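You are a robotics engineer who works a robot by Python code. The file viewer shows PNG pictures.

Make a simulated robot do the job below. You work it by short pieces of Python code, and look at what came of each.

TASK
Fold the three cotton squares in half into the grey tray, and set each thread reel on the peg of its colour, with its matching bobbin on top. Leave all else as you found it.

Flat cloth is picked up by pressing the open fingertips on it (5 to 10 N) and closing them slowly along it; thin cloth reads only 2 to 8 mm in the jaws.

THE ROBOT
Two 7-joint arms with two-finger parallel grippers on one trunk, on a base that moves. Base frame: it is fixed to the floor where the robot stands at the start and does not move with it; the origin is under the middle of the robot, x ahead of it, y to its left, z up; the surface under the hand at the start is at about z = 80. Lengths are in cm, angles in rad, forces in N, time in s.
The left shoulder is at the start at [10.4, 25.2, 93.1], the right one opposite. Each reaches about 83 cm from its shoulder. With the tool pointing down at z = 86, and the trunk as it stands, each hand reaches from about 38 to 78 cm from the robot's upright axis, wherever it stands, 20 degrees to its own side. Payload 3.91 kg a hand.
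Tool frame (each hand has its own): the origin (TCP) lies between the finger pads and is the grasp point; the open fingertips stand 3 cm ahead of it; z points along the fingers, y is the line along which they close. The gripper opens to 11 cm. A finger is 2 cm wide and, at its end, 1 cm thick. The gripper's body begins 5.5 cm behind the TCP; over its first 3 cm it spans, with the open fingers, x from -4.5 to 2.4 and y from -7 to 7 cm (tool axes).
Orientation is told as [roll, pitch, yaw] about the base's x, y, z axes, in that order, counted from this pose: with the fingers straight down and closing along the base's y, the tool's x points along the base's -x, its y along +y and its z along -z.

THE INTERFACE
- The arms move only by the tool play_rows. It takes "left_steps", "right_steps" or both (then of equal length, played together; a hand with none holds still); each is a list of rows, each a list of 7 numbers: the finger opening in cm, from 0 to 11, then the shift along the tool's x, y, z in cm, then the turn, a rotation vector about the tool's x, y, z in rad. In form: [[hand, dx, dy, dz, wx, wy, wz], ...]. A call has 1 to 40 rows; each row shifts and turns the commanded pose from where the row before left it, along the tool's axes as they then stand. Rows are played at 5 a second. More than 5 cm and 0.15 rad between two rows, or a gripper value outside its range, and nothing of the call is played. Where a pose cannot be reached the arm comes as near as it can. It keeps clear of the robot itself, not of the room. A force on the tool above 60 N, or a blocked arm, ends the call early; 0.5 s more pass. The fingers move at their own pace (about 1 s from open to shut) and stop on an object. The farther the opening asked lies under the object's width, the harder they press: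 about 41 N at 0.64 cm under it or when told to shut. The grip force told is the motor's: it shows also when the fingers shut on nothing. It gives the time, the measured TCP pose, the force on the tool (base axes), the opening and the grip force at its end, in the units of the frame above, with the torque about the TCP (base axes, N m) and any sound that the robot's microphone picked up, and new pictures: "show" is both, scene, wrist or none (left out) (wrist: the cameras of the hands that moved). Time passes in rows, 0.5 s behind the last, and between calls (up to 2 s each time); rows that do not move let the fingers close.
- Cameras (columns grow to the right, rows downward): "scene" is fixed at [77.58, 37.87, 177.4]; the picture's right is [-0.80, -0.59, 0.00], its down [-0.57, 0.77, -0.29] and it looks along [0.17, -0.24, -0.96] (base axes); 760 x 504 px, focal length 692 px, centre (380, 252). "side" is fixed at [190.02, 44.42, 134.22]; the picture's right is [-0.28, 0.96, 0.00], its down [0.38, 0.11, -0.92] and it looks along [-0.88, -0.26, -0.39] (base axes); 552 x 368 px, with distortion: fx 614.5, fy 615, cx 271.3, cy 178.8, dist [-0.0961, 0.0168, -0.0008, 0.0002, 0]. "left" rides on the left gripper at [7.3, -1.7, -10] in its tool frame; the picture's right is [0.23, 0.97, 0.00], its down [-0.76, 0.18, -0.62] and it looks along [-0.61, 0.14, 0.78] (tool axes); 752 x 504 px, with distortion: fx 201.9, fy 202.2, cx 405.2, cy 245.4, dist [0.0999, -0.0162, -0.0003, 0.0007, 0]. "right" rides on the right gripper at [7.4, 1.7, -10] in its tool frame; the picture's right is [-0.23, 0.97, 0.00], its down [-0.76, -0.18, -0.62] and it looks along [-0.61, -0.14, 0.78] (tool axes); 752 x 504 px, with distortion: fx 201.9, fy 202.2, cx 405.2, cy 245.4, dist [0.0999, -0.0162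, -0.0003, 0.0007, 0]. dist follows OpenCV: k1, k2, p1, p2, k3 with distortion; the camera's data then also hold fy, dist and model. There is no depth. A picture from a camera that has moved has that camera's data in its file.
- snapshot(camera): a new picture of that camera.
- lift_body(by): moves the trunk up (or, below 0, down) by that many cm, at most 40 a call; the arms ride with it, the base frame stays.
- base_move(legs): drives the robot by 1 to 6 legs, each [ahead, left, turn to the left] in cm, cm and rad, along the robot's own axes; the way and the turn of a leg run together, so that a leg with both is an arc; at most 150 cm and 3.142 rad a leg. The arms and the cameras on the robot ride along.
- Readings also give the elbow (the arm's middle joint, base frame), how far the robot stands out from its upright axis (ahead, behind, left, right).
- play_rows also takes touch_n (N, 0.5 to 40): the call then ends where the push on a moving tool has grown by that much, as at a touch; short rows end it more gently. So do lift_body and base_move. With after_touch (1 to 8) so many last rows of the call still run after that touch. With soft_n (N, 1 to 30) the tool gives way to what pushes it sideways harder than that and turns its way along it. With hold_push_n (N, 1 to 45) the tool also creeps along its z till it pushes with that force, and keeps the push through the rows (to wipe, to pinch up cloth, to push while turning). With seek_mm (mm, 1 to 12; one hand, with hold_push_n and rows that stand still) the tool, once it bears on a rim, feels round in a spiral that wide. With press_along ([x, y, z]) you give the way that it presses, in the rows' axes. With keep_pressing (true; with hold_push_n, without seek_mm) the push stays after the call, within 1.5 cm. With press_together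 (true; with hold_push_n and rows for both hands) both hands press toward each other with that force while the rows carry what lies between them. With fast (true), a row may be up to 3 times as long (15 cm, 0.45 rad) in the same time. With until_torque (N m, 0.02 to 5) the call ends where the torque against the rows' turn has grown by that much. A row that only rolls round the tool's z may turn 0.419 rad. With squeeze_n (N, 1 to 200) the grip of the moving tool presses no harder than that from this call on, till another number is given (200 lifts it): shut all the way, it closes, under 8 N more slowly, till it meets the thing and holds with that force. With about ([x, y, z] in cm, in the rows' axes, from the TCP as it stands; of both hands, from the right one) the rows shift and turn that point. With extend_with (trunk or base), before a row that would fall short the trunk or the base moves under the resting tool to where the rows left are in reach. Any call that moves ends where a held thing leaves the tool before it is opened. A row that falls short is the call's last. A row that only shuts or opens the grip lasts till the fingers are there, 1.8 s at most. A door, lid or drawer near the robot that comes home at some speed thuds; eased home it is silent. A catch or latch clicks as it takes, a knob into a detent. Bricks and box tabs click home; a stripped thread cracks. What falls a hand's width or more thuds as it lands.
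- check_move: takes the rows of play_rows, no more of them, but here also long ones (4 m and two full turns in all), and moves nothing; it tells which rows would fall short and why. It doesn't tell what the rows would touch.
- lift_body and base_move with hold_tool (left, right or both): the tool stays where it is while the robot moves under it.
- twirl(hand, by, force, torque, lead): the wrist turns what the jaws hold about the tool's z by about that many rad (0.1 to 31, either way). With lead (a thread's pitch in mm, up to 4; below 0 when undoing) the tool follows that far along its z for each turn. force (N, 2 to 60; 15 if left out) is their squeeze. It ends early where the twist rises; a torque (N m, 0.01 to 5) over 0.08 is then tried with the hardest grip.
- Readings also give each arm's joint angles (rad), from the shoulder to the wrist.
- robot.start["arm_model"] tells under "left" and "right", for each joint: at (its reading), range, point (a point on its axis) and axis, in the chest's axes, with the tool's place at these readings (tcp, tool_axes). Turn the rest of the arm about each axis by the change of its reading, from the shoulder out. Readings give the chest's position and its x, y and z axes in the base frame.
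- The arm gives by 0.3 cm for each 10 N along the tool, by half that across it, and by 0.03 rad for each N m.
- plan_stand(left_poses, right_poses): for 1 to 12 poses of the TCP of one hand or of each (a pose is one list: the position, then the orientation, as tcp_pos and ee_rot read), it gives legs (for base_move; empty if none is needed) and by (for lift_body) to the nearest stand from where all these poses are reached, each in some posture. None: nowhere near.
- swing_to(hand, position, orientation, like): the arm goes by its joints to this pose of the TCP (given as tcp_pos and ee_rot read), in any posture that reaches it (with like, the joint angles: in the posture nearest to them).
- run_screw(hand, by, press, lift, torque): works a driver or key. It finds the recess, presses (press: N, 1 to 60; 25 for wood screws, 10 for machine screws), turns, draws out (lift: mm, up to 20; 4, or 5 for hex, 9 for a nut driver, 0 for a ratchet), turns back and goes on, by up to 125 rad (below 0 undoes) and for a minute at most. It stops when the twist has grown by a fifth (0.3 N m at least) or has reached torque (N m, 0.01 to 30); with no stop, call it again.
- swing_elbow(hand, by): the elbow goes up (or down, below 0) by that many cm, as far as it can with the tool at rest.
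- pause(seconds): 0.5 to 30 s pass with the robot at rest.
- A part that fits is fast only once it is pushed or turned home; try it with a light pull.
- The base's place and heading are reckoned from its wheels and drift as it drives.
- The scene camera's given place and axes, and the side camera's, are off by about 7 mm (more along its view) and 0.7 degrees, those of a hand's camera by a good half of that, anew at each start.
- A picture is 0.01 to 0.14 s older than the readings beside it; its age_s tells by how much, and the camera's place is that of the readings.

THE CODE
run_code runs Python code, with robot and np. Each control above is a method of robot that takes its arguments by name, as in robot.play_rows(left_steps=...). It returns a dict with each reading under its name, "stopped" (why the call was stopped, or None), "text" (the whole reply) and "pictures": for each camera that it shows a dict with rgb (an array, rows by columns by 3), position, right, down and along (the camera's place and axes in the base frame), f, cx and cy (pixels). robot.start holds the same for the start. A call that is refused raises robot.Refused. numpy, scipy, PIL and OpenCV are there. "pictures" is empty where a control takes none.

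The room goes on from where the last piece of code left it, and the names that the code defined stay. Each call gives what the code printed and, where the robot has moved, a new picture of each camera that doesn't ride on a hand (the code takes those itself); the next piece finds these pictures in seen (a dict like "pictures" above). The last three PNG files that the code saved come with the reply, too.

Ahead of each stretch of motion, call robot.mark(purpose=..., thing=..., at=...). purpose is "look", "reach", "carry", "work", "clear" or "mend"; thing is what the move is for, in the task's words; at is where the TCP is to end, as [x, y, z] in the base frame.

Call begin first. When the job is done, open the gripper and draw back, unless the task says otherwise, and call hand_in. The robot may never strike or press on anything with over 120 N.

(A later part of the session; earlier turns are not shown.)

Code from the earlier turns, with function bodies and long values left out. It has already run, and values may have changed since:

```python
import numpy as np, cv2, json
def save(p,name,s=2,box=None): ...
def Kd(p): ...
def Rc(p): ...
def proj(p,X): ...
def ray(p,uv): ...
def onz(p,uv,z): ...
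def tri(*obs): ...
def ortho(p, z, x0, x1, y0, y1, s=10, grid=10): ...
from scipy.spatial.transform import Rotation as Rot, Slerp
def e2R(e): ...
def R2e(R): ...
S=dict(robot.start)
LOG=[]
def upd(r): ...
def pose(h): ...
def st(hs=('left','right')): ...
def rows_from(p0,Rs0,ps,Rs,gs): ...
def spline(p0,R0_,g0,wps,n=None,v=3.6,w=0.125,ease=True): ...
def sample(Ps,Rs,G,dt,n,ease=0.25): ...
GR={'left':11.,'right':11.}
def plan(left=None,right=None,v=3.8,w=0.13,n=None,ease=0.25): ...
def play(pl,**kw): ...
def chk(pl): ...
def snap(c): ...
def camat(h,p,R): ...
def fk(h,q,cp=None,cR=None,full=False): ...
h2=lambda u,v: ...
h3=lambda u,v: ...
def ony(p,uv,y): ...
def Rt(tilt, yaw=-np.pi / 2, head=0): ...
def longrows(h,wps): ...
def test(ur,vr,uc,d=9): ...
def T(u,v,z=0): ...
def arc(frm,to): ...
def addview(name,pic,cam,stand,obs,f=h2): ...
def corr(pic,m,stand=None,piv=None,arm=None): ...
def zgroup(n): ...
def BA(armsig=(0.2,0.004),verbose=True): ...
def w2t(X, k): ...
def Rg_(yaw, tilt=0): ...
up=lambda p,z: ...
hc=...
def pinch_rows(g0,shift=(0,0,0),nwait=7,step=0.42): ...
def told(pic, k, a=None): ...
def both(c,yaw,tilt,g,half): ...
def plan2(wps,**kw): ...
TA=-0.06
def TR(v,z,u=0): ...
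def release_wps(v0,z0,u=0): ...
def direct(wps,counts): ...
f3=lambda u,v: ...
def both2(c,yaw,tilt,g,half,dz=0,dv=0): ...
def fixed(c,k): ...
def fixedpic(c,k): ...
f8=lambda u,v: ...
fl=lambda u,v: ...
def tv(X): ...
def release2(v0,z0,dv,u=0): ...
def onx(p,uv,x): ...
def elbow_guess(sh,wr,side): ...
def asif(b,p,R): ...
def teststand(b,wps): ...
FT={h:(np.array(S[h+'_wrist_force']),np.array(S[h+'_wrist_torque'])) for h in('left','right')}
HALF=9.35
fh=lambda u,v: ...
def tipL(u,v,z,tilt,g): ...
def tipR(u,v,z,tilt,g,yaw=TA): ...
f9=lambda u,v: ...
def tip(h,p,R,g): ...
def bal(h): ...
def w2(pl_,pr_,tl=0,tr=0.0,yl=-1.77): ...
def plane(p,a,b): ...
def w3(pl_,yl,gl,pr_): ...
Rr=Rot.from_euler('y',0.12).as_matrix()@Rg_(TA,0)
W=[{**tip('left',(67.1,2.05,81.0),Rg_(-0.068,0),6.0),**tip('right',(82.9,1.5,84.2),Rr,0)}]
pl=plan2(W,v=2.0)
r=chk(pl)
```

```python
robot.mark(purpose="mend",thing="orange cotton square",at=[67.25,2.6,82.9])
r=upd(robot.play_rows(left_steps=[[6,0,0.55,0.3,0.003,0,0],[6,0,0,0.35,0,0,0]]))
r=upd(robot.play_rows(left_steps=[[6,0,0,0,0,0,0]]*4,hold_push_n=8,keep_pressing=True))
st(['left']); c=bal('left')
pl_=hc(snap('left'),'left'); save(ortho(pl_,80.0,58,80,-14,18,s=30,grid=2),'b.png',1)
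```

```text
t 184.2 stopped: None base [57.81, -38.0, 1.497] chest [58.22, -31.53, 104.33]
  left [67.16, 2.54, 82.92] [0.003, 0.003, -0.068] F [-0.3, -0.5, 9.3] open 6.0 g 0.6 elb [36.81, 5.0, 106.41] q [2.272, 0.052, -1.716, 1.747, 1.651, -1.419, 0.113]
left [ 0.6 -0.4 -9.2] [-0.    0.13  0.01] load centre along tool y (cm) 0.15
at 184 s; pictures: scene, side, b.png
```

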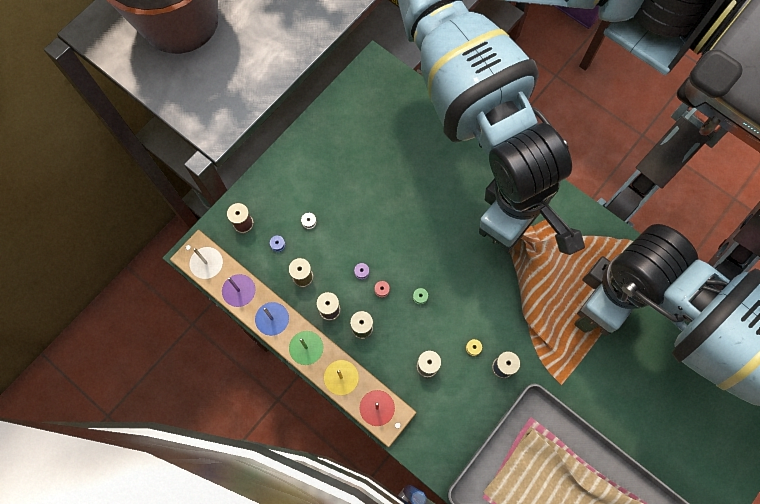

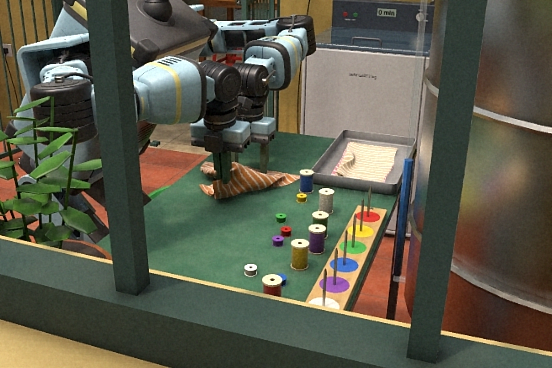

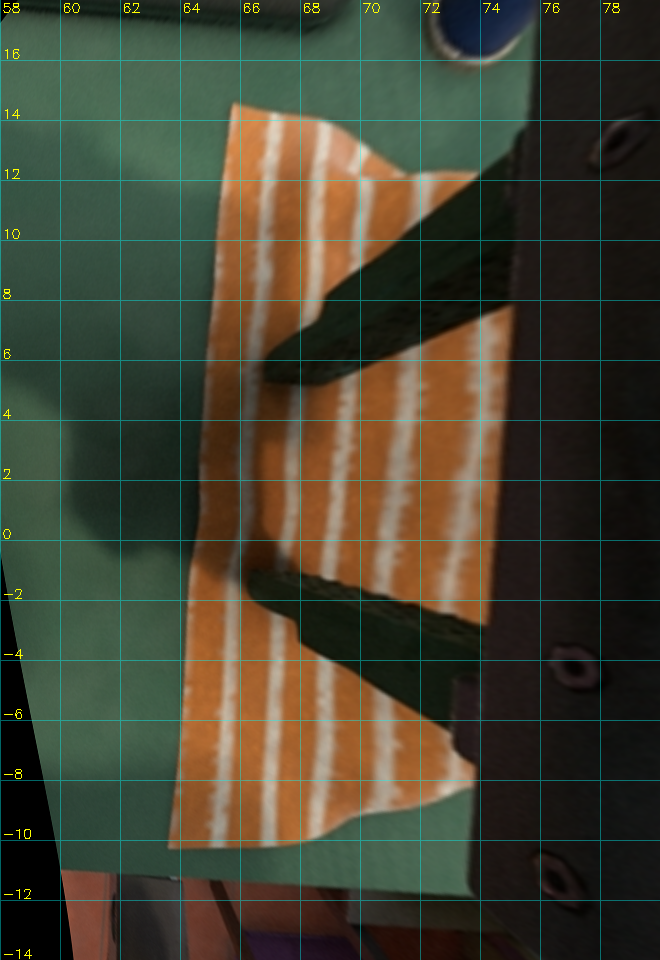

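```python
rows=[[float(g),0,0,0,0,0,0] for g in np.arange(5.65,3.4,-0.35)]
r=upd(robot.play_rows(left_steps=rows,hold_push_n=8,keep_pressing=True)); GR['left']=rows[-1][0]
st(['left']); c=bal('left')
pl_=hc(snap('left'),'left'); save(ortho(pl_,80.0,58,80,-14,18,s=30,grid=2),'b.png',1)
```

```text
t 186.1 stopped: None base [57.81, -38.01, 1.497] chest [58.21, -31.54, 104.33]
  left [67.2, 2.63, 82.94] [0.002, -0.004, -0.068] F [-0.5, -0.7, 9.1] open 3.42 g 1.1 elb [36.72, 5.09, 106.31] q [2.269, 0.058, -1.712, 1.747, 1.651, -1.417, 0.11]
left [ 0.7 -0.6 -9. ] [-0.15  0.1  -0.01] load centre along tool y (cm) 1.92
at 186 s; pictures: scene, side, b.png
```

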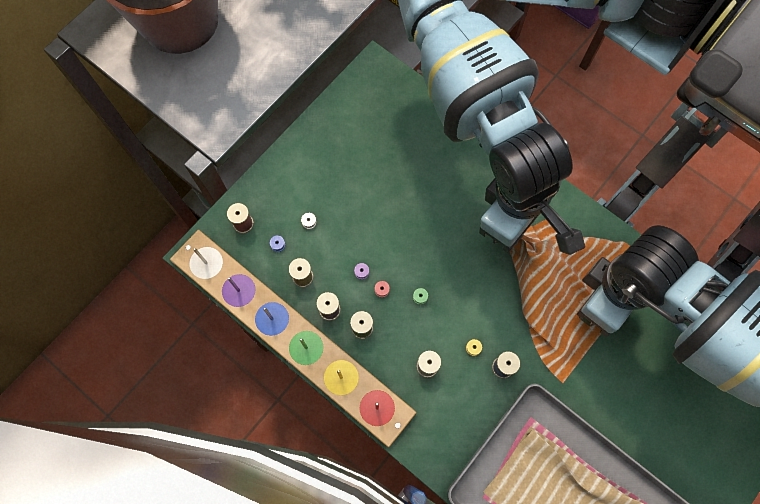

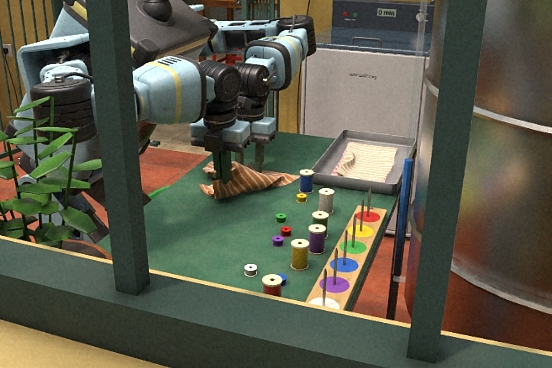

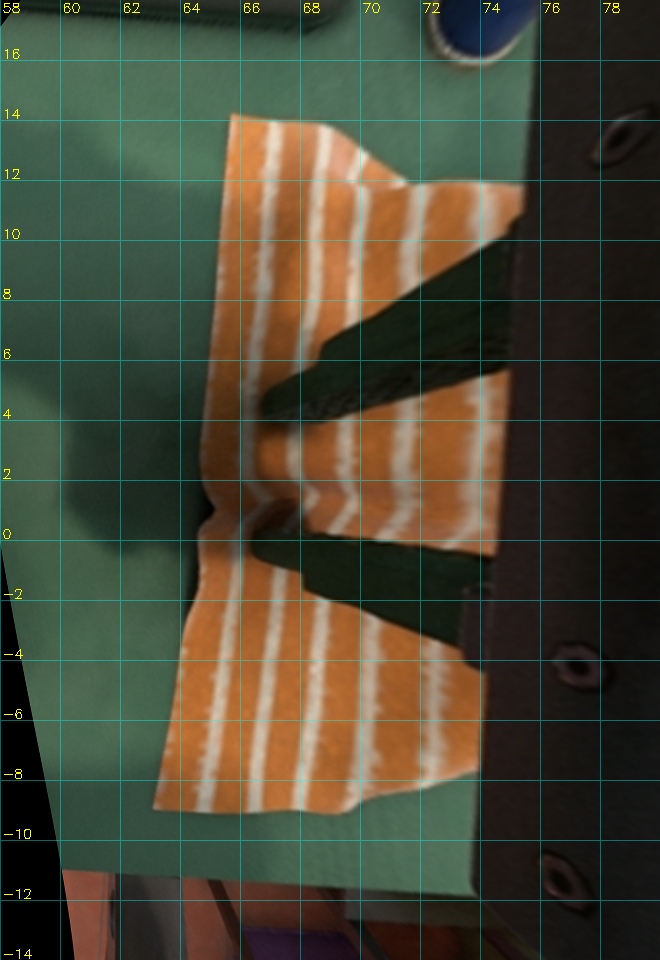

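```python
rows=[[float(g),0,0,0,0,0,0] for g in np.arange(3.2,0.35,-0.35)]+[[0,0,0,0,0,0,0]]*3
r=upd(robot.play_rows(left_steps=rows,hold_push_n=8)); GR['left']=0
st(['left']); c=bal('left')
pl_=hc(snap('left'),'left'); save(ortho(pl_,80.0,58,80,-14,18,s=30,grid=2),'b.png',1); save(pl_,'left.png',1.5)
```

```text
t 193.4 stopped: None base [57.81, -38.0, 1.497] chest [58.23, -31.54, 104.33]
  left [67.24, 2.43, 82.93] [0.0, 0.0, -0.07] F [1.9, -3.2, 8.2] open 0.2 g 18.9 elb [36.79, 5.11, 106.2] q [2.267, 0.054, -1.71, 1.749, 1.651, -1.421, 0.113]
left [-1.8 -3.  -8.1] [ 0.07  0.05 -0.01] load centre along tool y (cm) 0.19
at 193 s; pictures: scene, side, b.png, left.png
```

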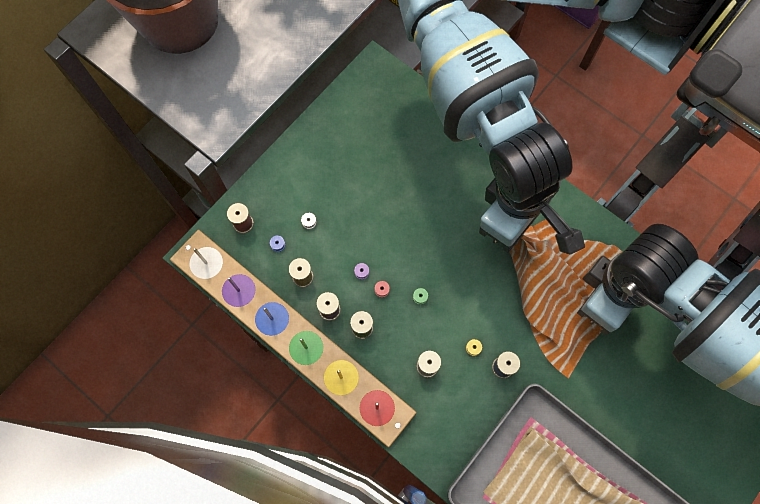

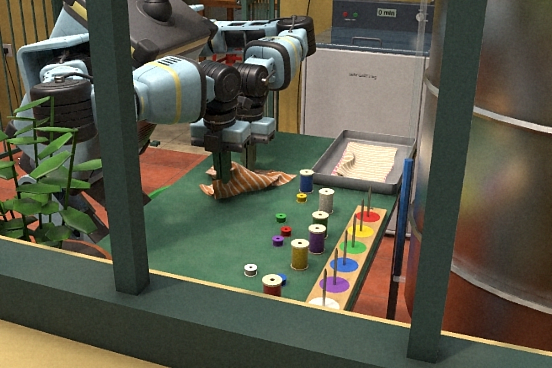

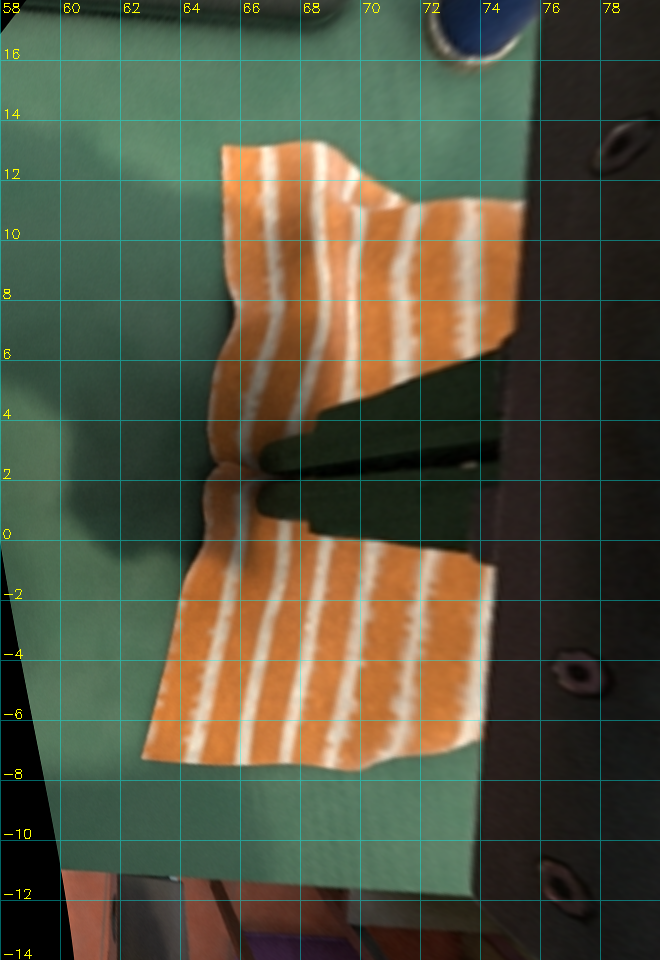

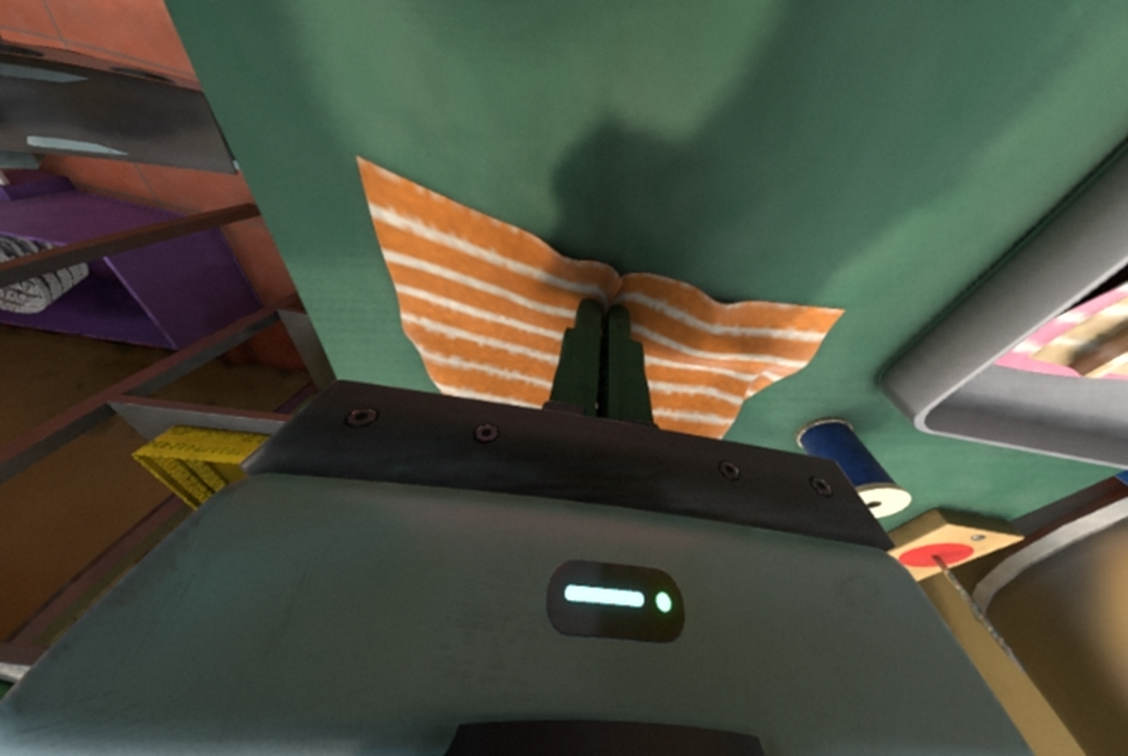

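```python
robot.mark(purpose="mend",thing="orange cotton square",at=[67.3,3.1,84.0])
rows=[[1.4,0,0,-0.35,0,0,0],[2.8,0,0.2,-0.4,0,0,0],[4.2,0,0.3,-0.3,0,0,0],[5.0,0,0.1,-0.1,0,0,0]]
r=upd(robot.play_rows(left_steps=rows)); GR['left']=5.0
st(['left'])
FT['left']=(np.array(S['left_wrist_force']),np.array(S['left_wrist_torque']))
pl_=hc(snap('left'),'left'); save(ortho(pl_,80.0,58,80,-14,18,s=30,grid=2),'b.png',1); save(pl_,'left.png',3,(200,80,600,320))
ps=fixedpic('scene',3); save(ortho(ps,80.1,58,80,-14,18,s=30,grid=2),'a.png',1)
```

```text
t 194.7 stopped: None base [57.81, -38.0, 1.497] chest [58.24, -31.5, 104.34]
  left [67.25, 3.21, 83.75] [0.0, -0.002, -0.07] F [0.5, -0.3, 0.0] open 4.98 g 0.0 elb [36.6, 4.99, 106.5] q [2.276, 0.058, -1.695, 1.728, 1.663, -1.436, 0.089]
at 195 s; pictures: scene, side, b.png, left.png, a.png
```

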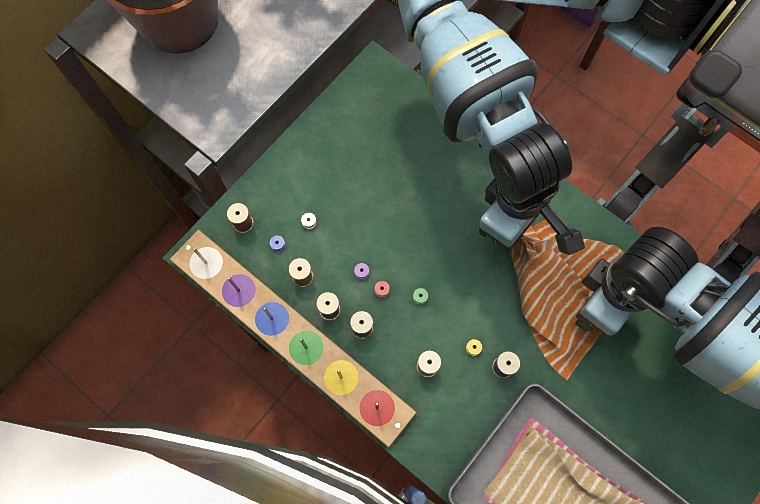

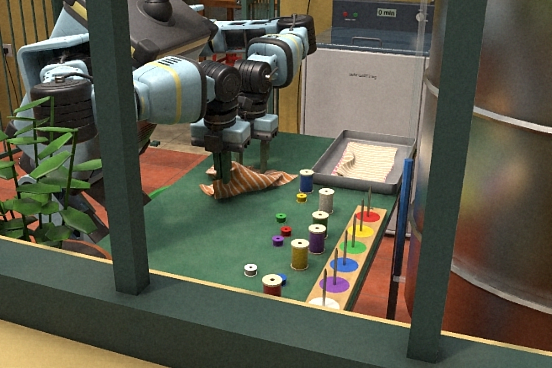

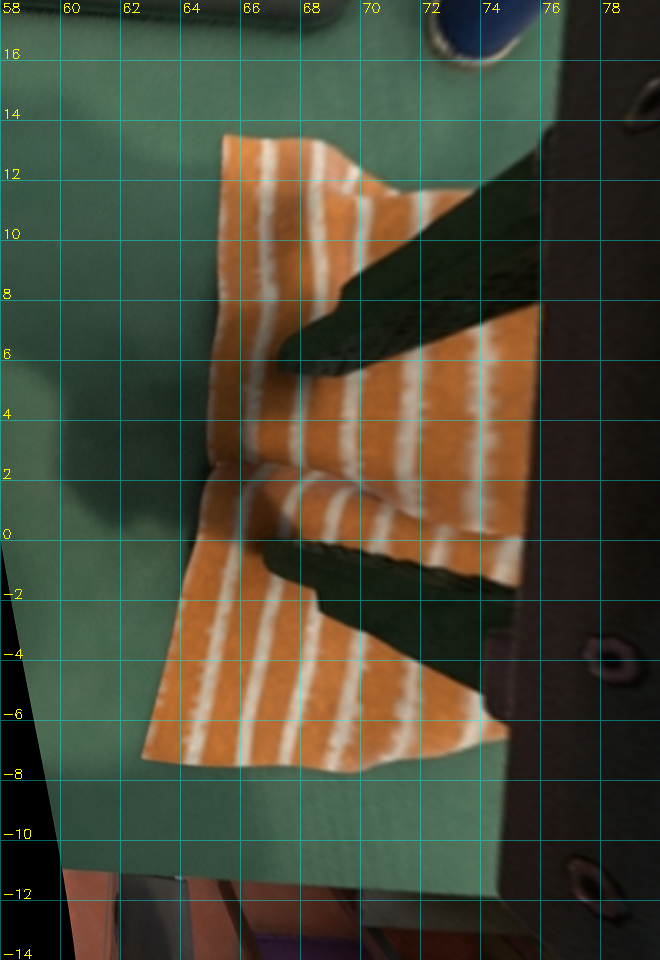

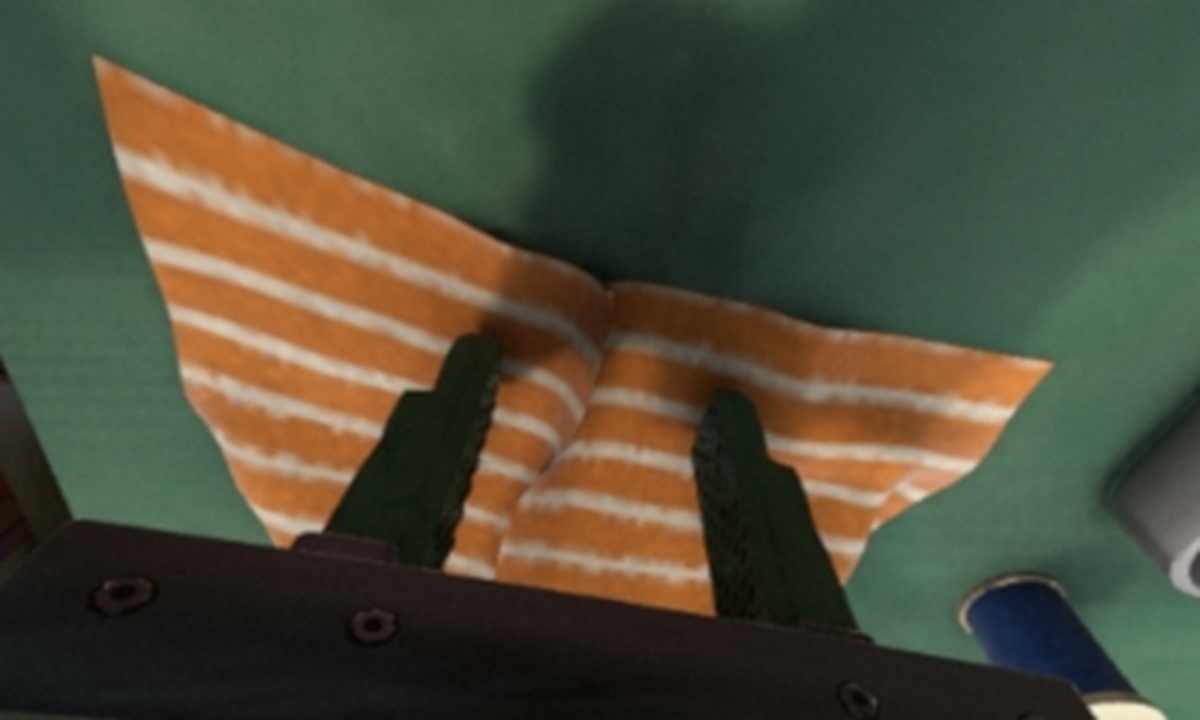

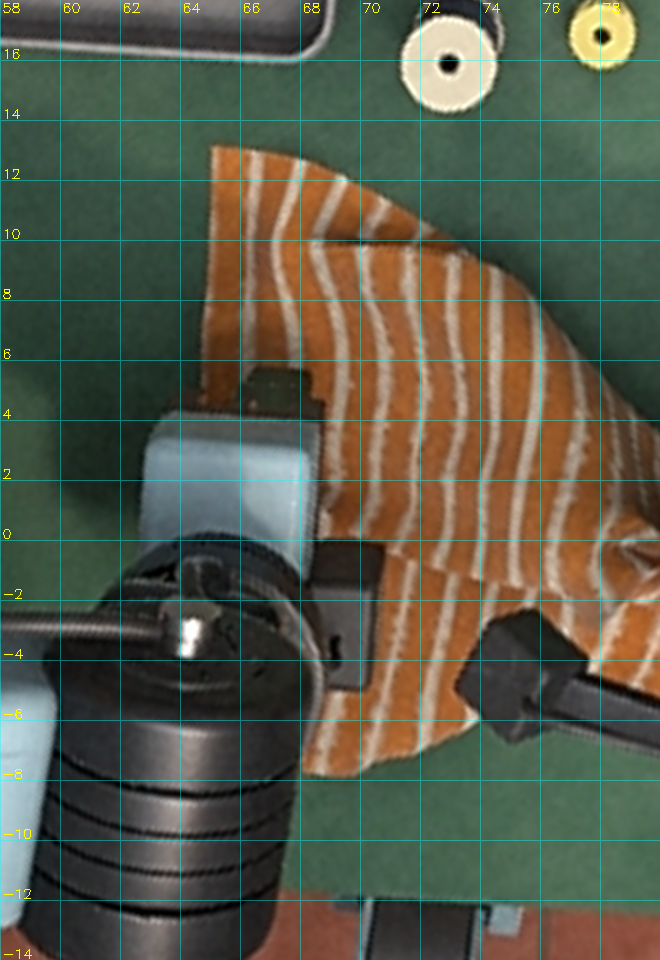

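```python
robot.mark(purpose="mend",thing="orange cotton square",at=[67.3,3.5,82.9])
r=upd(robot.play_rows(left_steps=[[4.2,-0.1,0.28,0.0,0.002,0,0],[4.2,0,0,0.25,0,0,0],[4.2,0,0,0.35,0,0,0]])); GR['left']=4.2
r=upd(robot.play_rows(left_steps=[[4.2,0,0,0,0,0,0]]*4,hold_push_n=8,keep_pressing=True))
st(['left']); c=bal('left')
pl_=hc(snap('left'),'left'); save(ortho(pl_,80.0,58,80,-14,18,s=30,grid=2),'b.png',1)
```

```text
t 196.6 stopped: None base [57.81, -38.0, 1.497] chest [58.23, -31.55, 104.34]
  left [67.38, 3.45, 82.93] [0.004, 0.0, -0.068] F [-0.6, -0.4, 9.3] open 4.18 g 0.0 elb [36.78, 5.09, 106.0] q [2.26, 0.052, -1.705, 1.714, 1.646, -1.429, 0.082]
left [ 1.1 -0.1 -9.3] [-0.03  0.11 -0.01] load centre along tool y (cm) 0.39
at 197 s; pictures: scene, side, b.png
```

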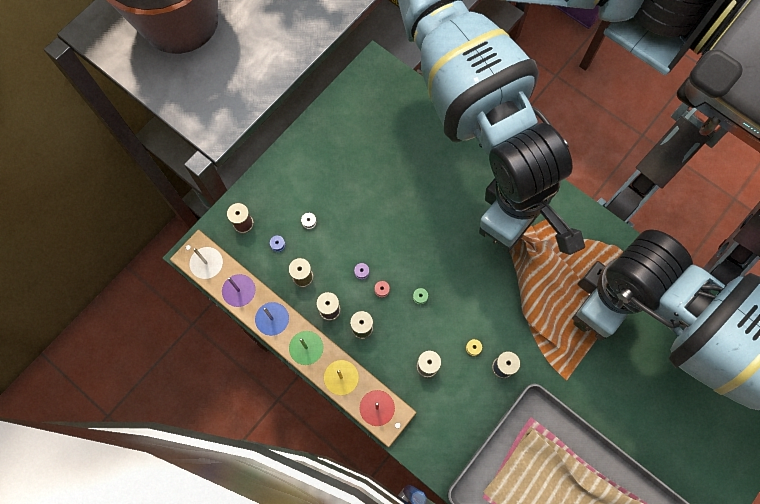

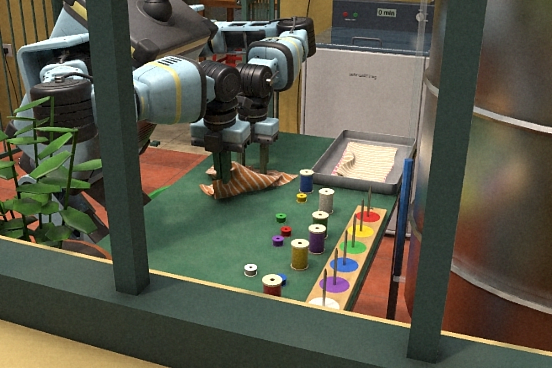

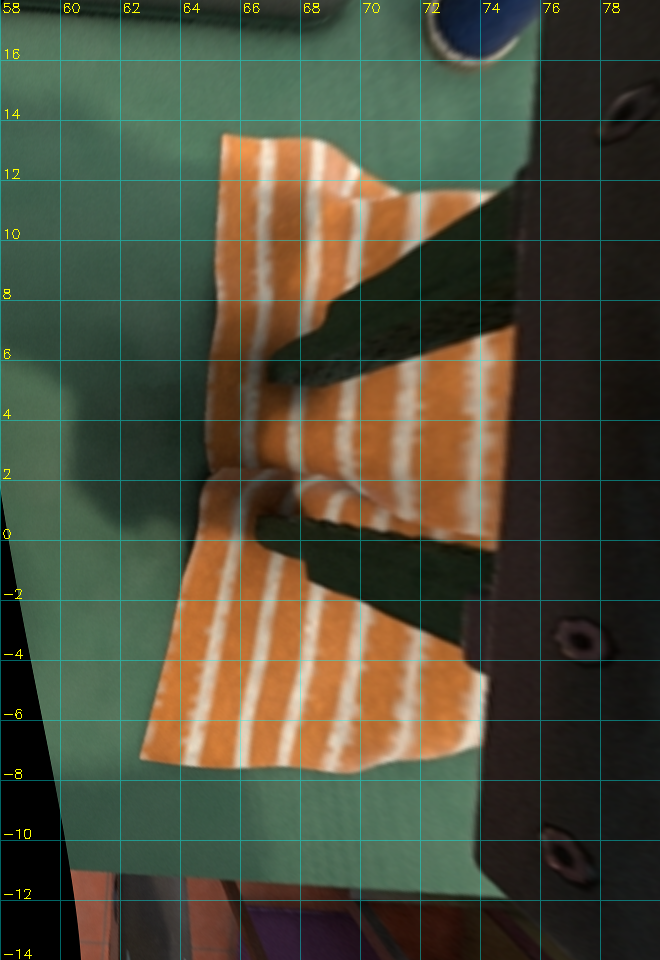

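```python
rows=[[float(g),0,0,0,0,0,0] for g in np.arange(3.85,0.35,-0.35)]+[[0,0,0,0,0,0,0]]*3
r=upd(robot.play_rows(left_steps=rows,hold_push_n=8)); GR['left']=0
st(['left']); c=bal('left')
pl_=hc(snap('left'),'left'); save(ortho(pl_,80.0,58,80,-14,18,s=30,grid=2),'b.png',1); save(pl_,'left.png',3,(200,80,600,320))
```

```text
t 201.7 stopped: None base [57.81, -38.0, 1.497] chest [58.23, -31.54, 104.34]
  left [67.38, 3.42, 82.92] [0.0, 0.001, -0.065] F [-0.4, -0.4, 9.8] open 0.22 g 40.8 elb [36.92, 5.08, 105.9] q [2.255, 0.052, -1.7, 1.712, 1.646, -1.436, 0.086]
left [ 0.9 -0.2 -9.8] [-0.02  0.11 -0.01] load centre along tool y (cm) 0.28
at 202 s; pictures: scene, side, b.png, left.png
```

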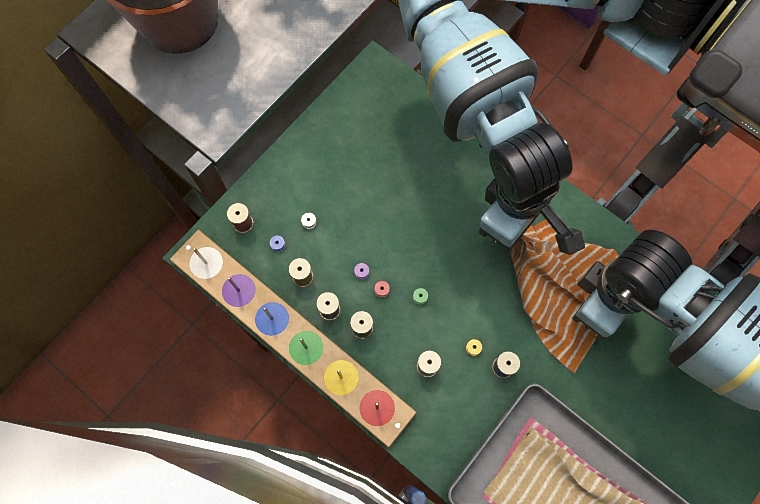

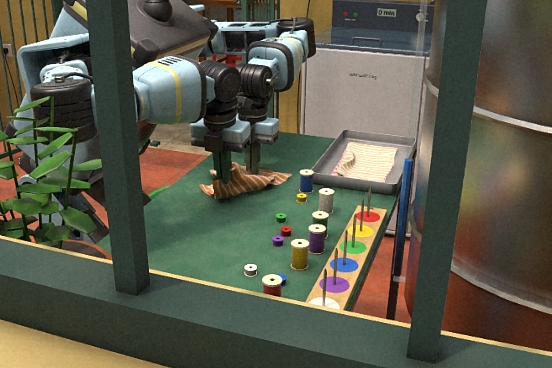

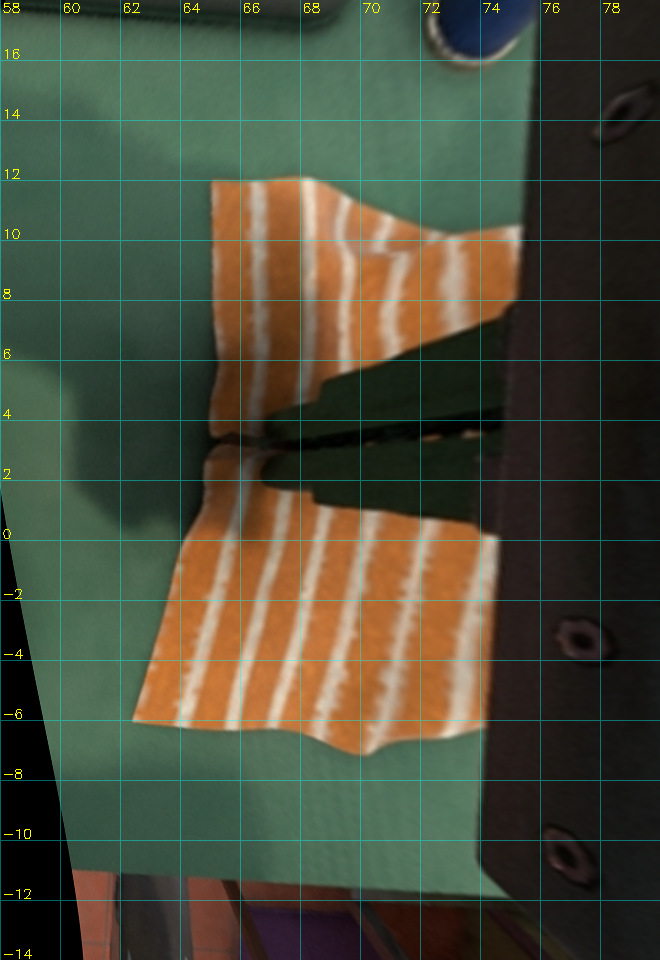

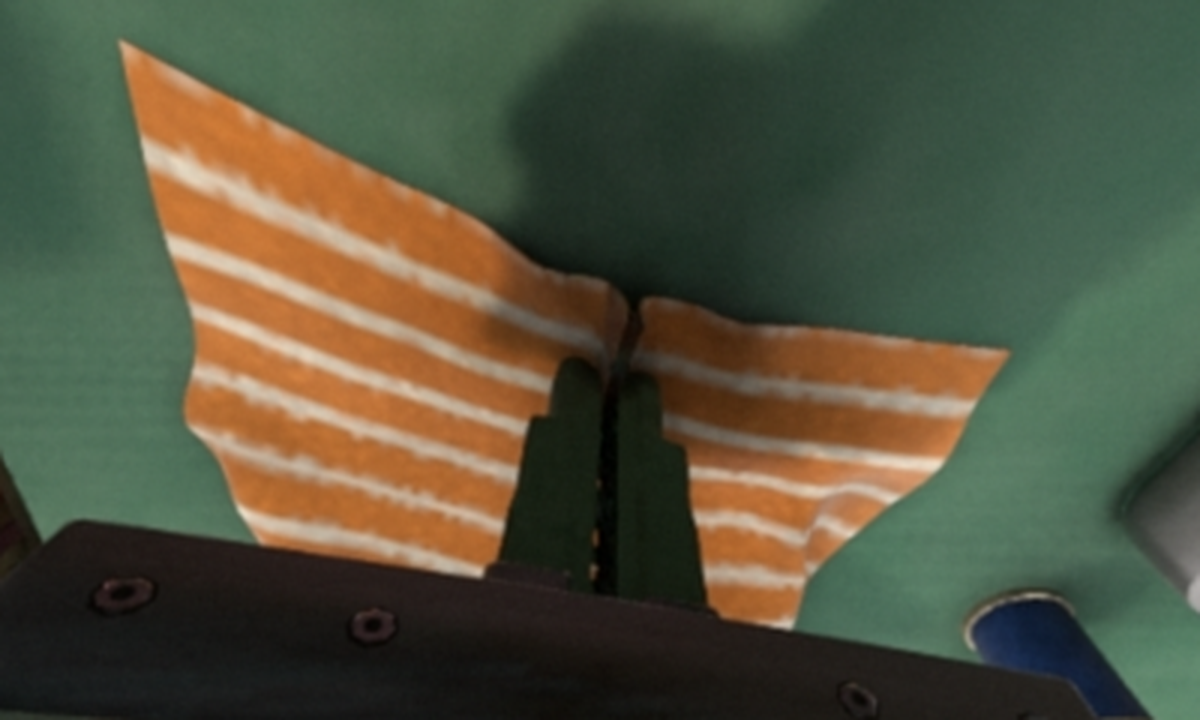

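```python
W=[both2((74.8,2.5,86),TA,0,0,8.7,1.5,-0.5),both2((71,4,94),TA,0.0,0,9.2),both2((59,10.5,97.3),TA,0.05,0,HALF)]
print(HALF)
pl=plan2(W,v=2.8); r=chk(pl)
if 'short' not in r['text']:
    robot.mark(purpose="carry",thing="orange cotton square",at=W[-1]['left'][0].tolist())
    play(pl); st()
    pl_=hc(snap('left'),'left'); save(pl_,'left.png',1.5)
    pr_=hc(snap('right'),'right'); save(pr_,'right.png',1.5)
    pd_=fixedpic('side',3); save(pd_,'side.png',5,(230,60,430,220))
    ps=fixedpic('scene',3)
```

```text
9.35
12 rows: every row is in reach
t 204.6 stopped: None base [57.82, -38.0, 1.497] chest [58.25, -31.5, 104.37]
  left [49.66, 11.08, 99.57] [0.042, -0.005, -0.066] F [3.1, -0.8, -0.3] open 0.22 g 40.4 elb [20.61, 1.49, 112.41] q [2.464, 0.546, -1.482, 1.806, 1.841, -1.728, -0.272]
  right [68.26, 9.84, 100.56] [0.045, 0.0, -0.059] F [-2.0, 0.7, 0.0] open 0.2 g 14.6 elb [96.2, -3.1, 115.01] q [2.543, 0.415, -1.553, 1.717, -1.244, 1.672, -0.262]
at 205 s; pictures: scene, side, left.png, right.png, side.png
```

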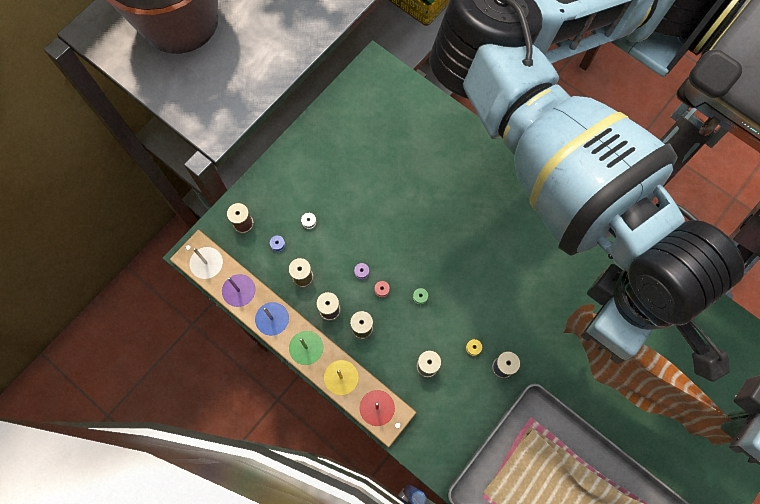

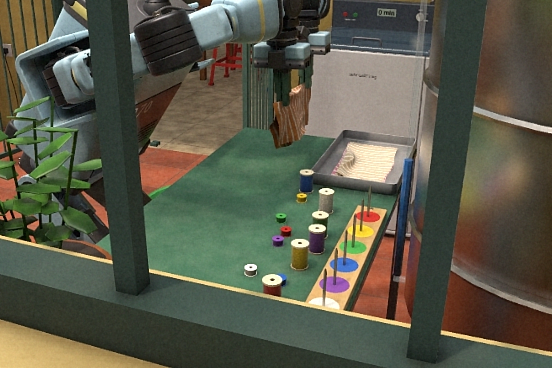

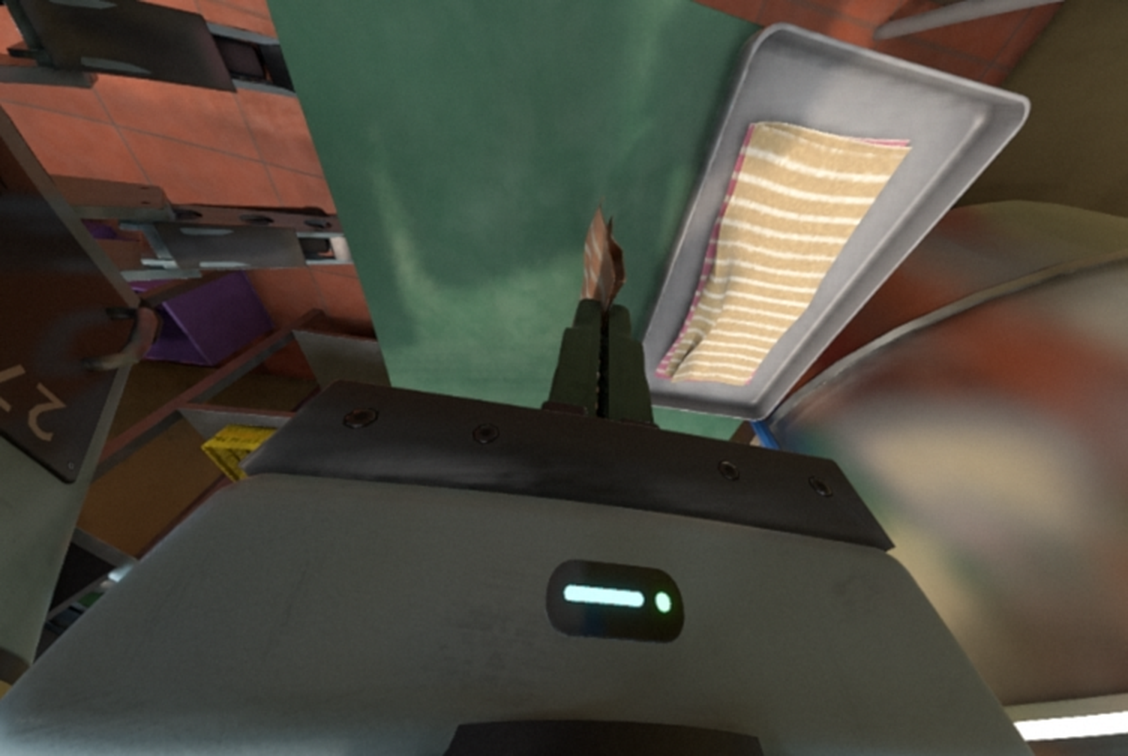

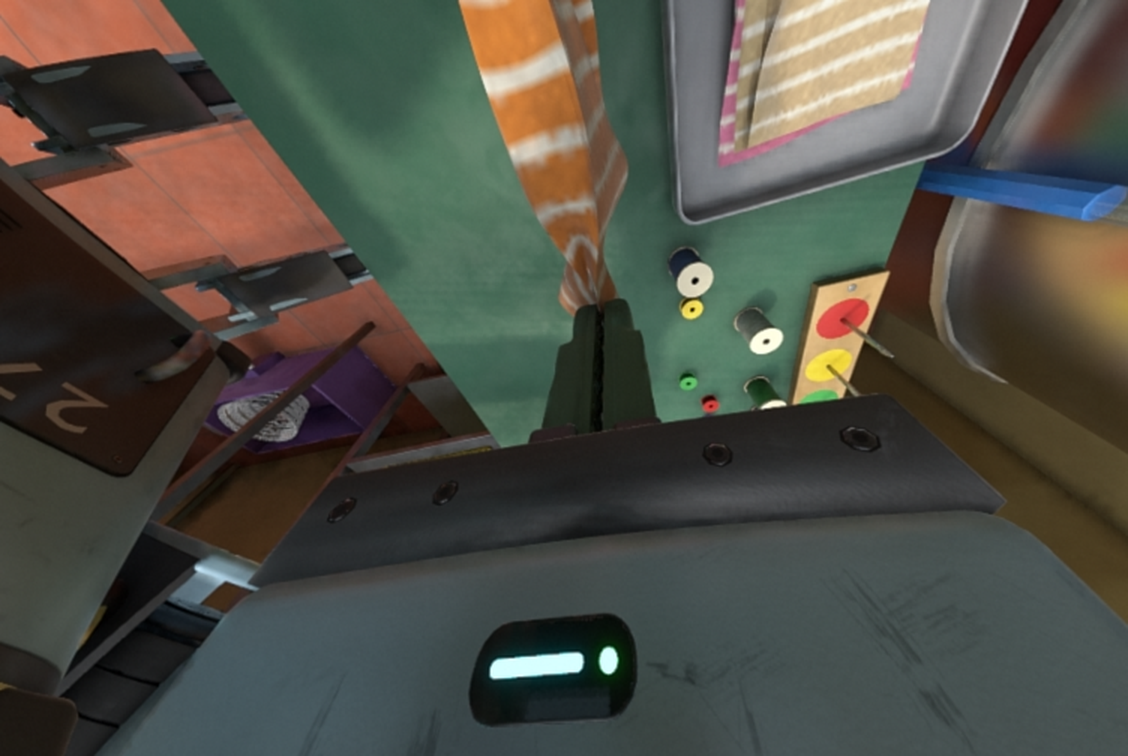

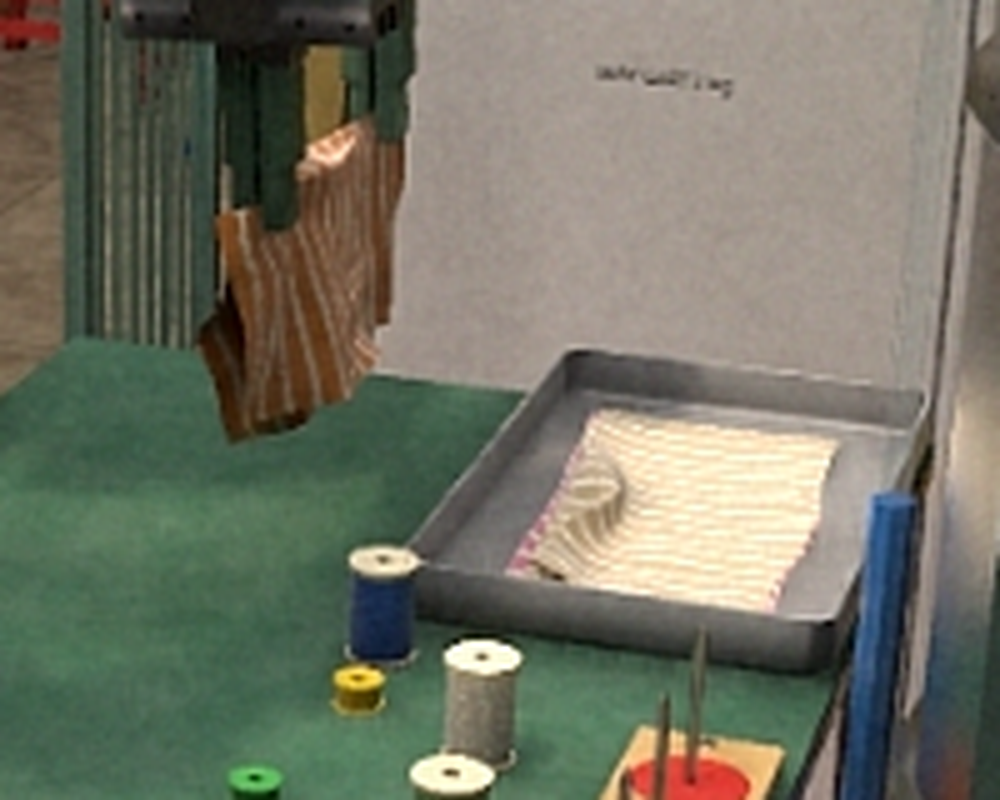

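```python
save(ps,'a.png',5,(550,280,760,460))
save(pl_,'b.png',10,(370,125,440,215))
o=ortho(pl_,80.6,34,74,14,40,s=25,grid=2); save(o,'c.png',1)
for nm,uv in dict(NR=(275.6,148),FR=(281,145),L=(307.5,124.5)).items():
    print(nm,[np.round(onx(pd_,uv,x),1).tolist() for x in ((69,71,73) if nm!='L' else (45,47,49))])
```

```text
NR [[69.0, 8.9, 87.7], [71.0, 9.4, 88.4], [73.0, 10.0, 89.2]]
FR [[69.0, 10.1, 88.5], [71.0, 10.6, 89.3], [73.0, 11.2, 90.0]]
L [[45.0, 10.5, 85.8], [47.0, 11.0, 86.5], [49.0, 11.4, 87.1]]
at 205 s; pictures: a.png, b.png, c.png
```

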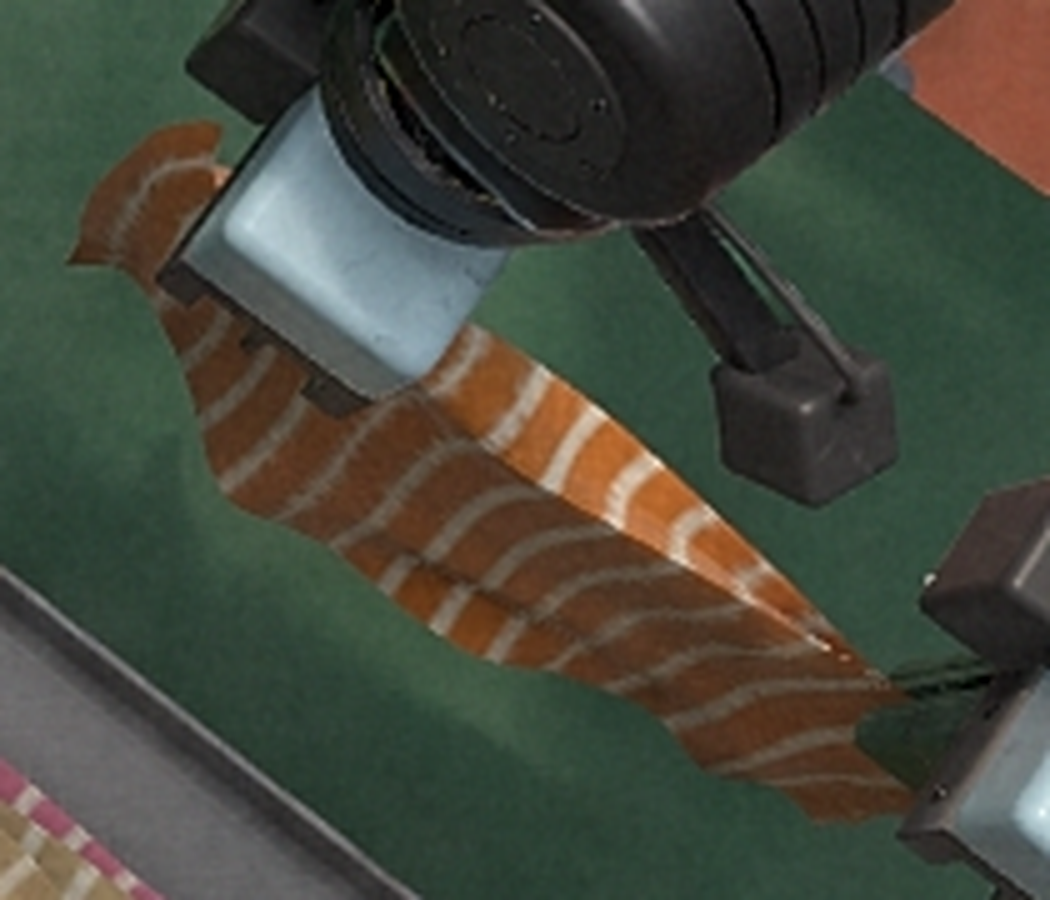

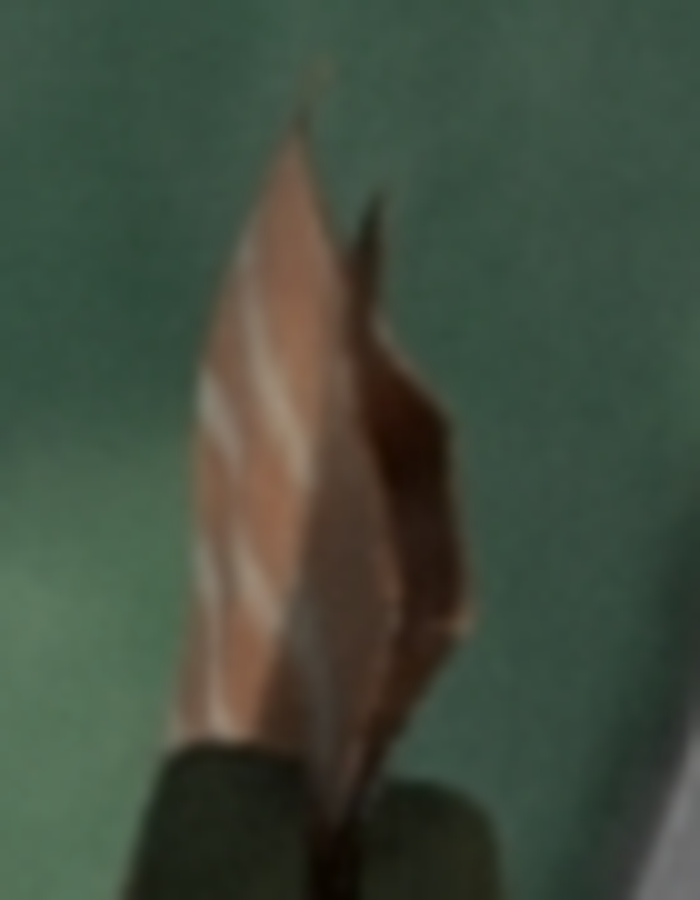

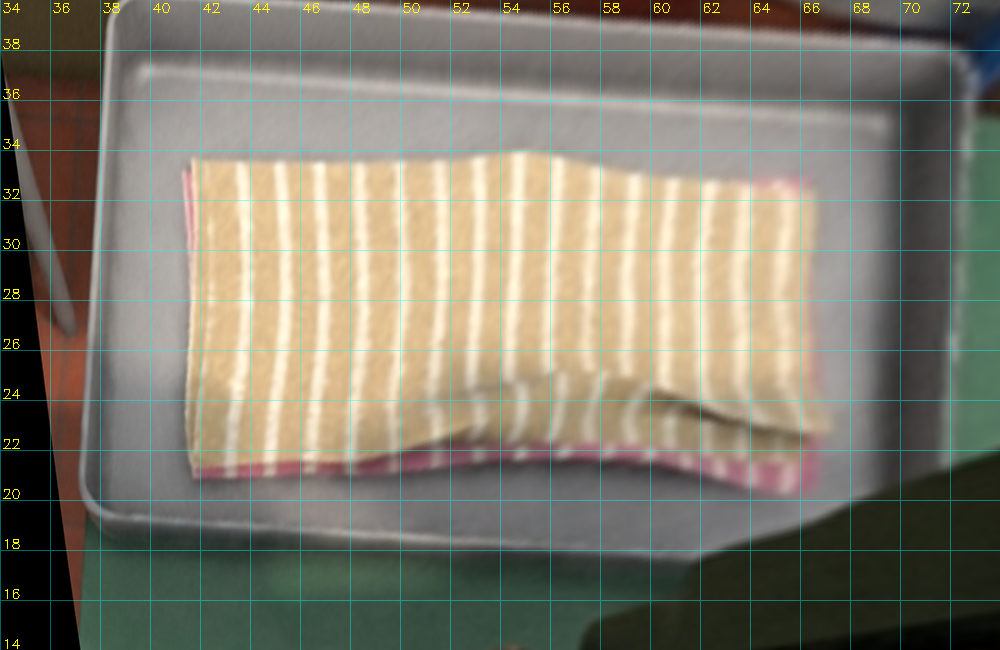

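```python
print(tri((ps,(564,332.6)),(pd_,(275.6,148))))
print(tri((ps,(564,332.6)),(pd_,(281,145))))
print(tri((pl_,(402,131)),(pd_,(307.5,124.5))))
print(tri((pl_,(408,144)),(pd_,(307.5,124.5))))
print(tri((pl_,(408,144)),(ps,(550+820/5,280+822/5))))
print(tri((pl_,(402,131)),(ps,(550+820/5,280+822/5))))
save(pd_,'side.png',10,(260,70,330,160))
```

```text
(array([69.73837471,  9.56963157, 87.84897765]), [array([ 1.6, -3.4]), array([2.1, 0.7])])
(array([69.7760823 , 10.33828665, 88.79166716]), [array([ 0.1, -0.2]), array([0.1, 0. ])])
(array([46.63152189, 10.74860275, 86.32928268]), [array([ 1.4, -0.1]), array([-0.6, -0. ])])
(array([47.66176066, 11.25416957, 86.69792477]), [array([-1.2,  0.1]), array([ 0.5, -0. ])])
(array([47.3230861 , 11.22301102, 88.16268157]), [array([-0.3,  0.2]), array([0. , 0.3])])
(array([46.6688983 , 10.62155608, 86.26310333]), [array([ 0.1, -0.1]), array([-0. , -0.1])])
at 205 s; pictures: side.png
```

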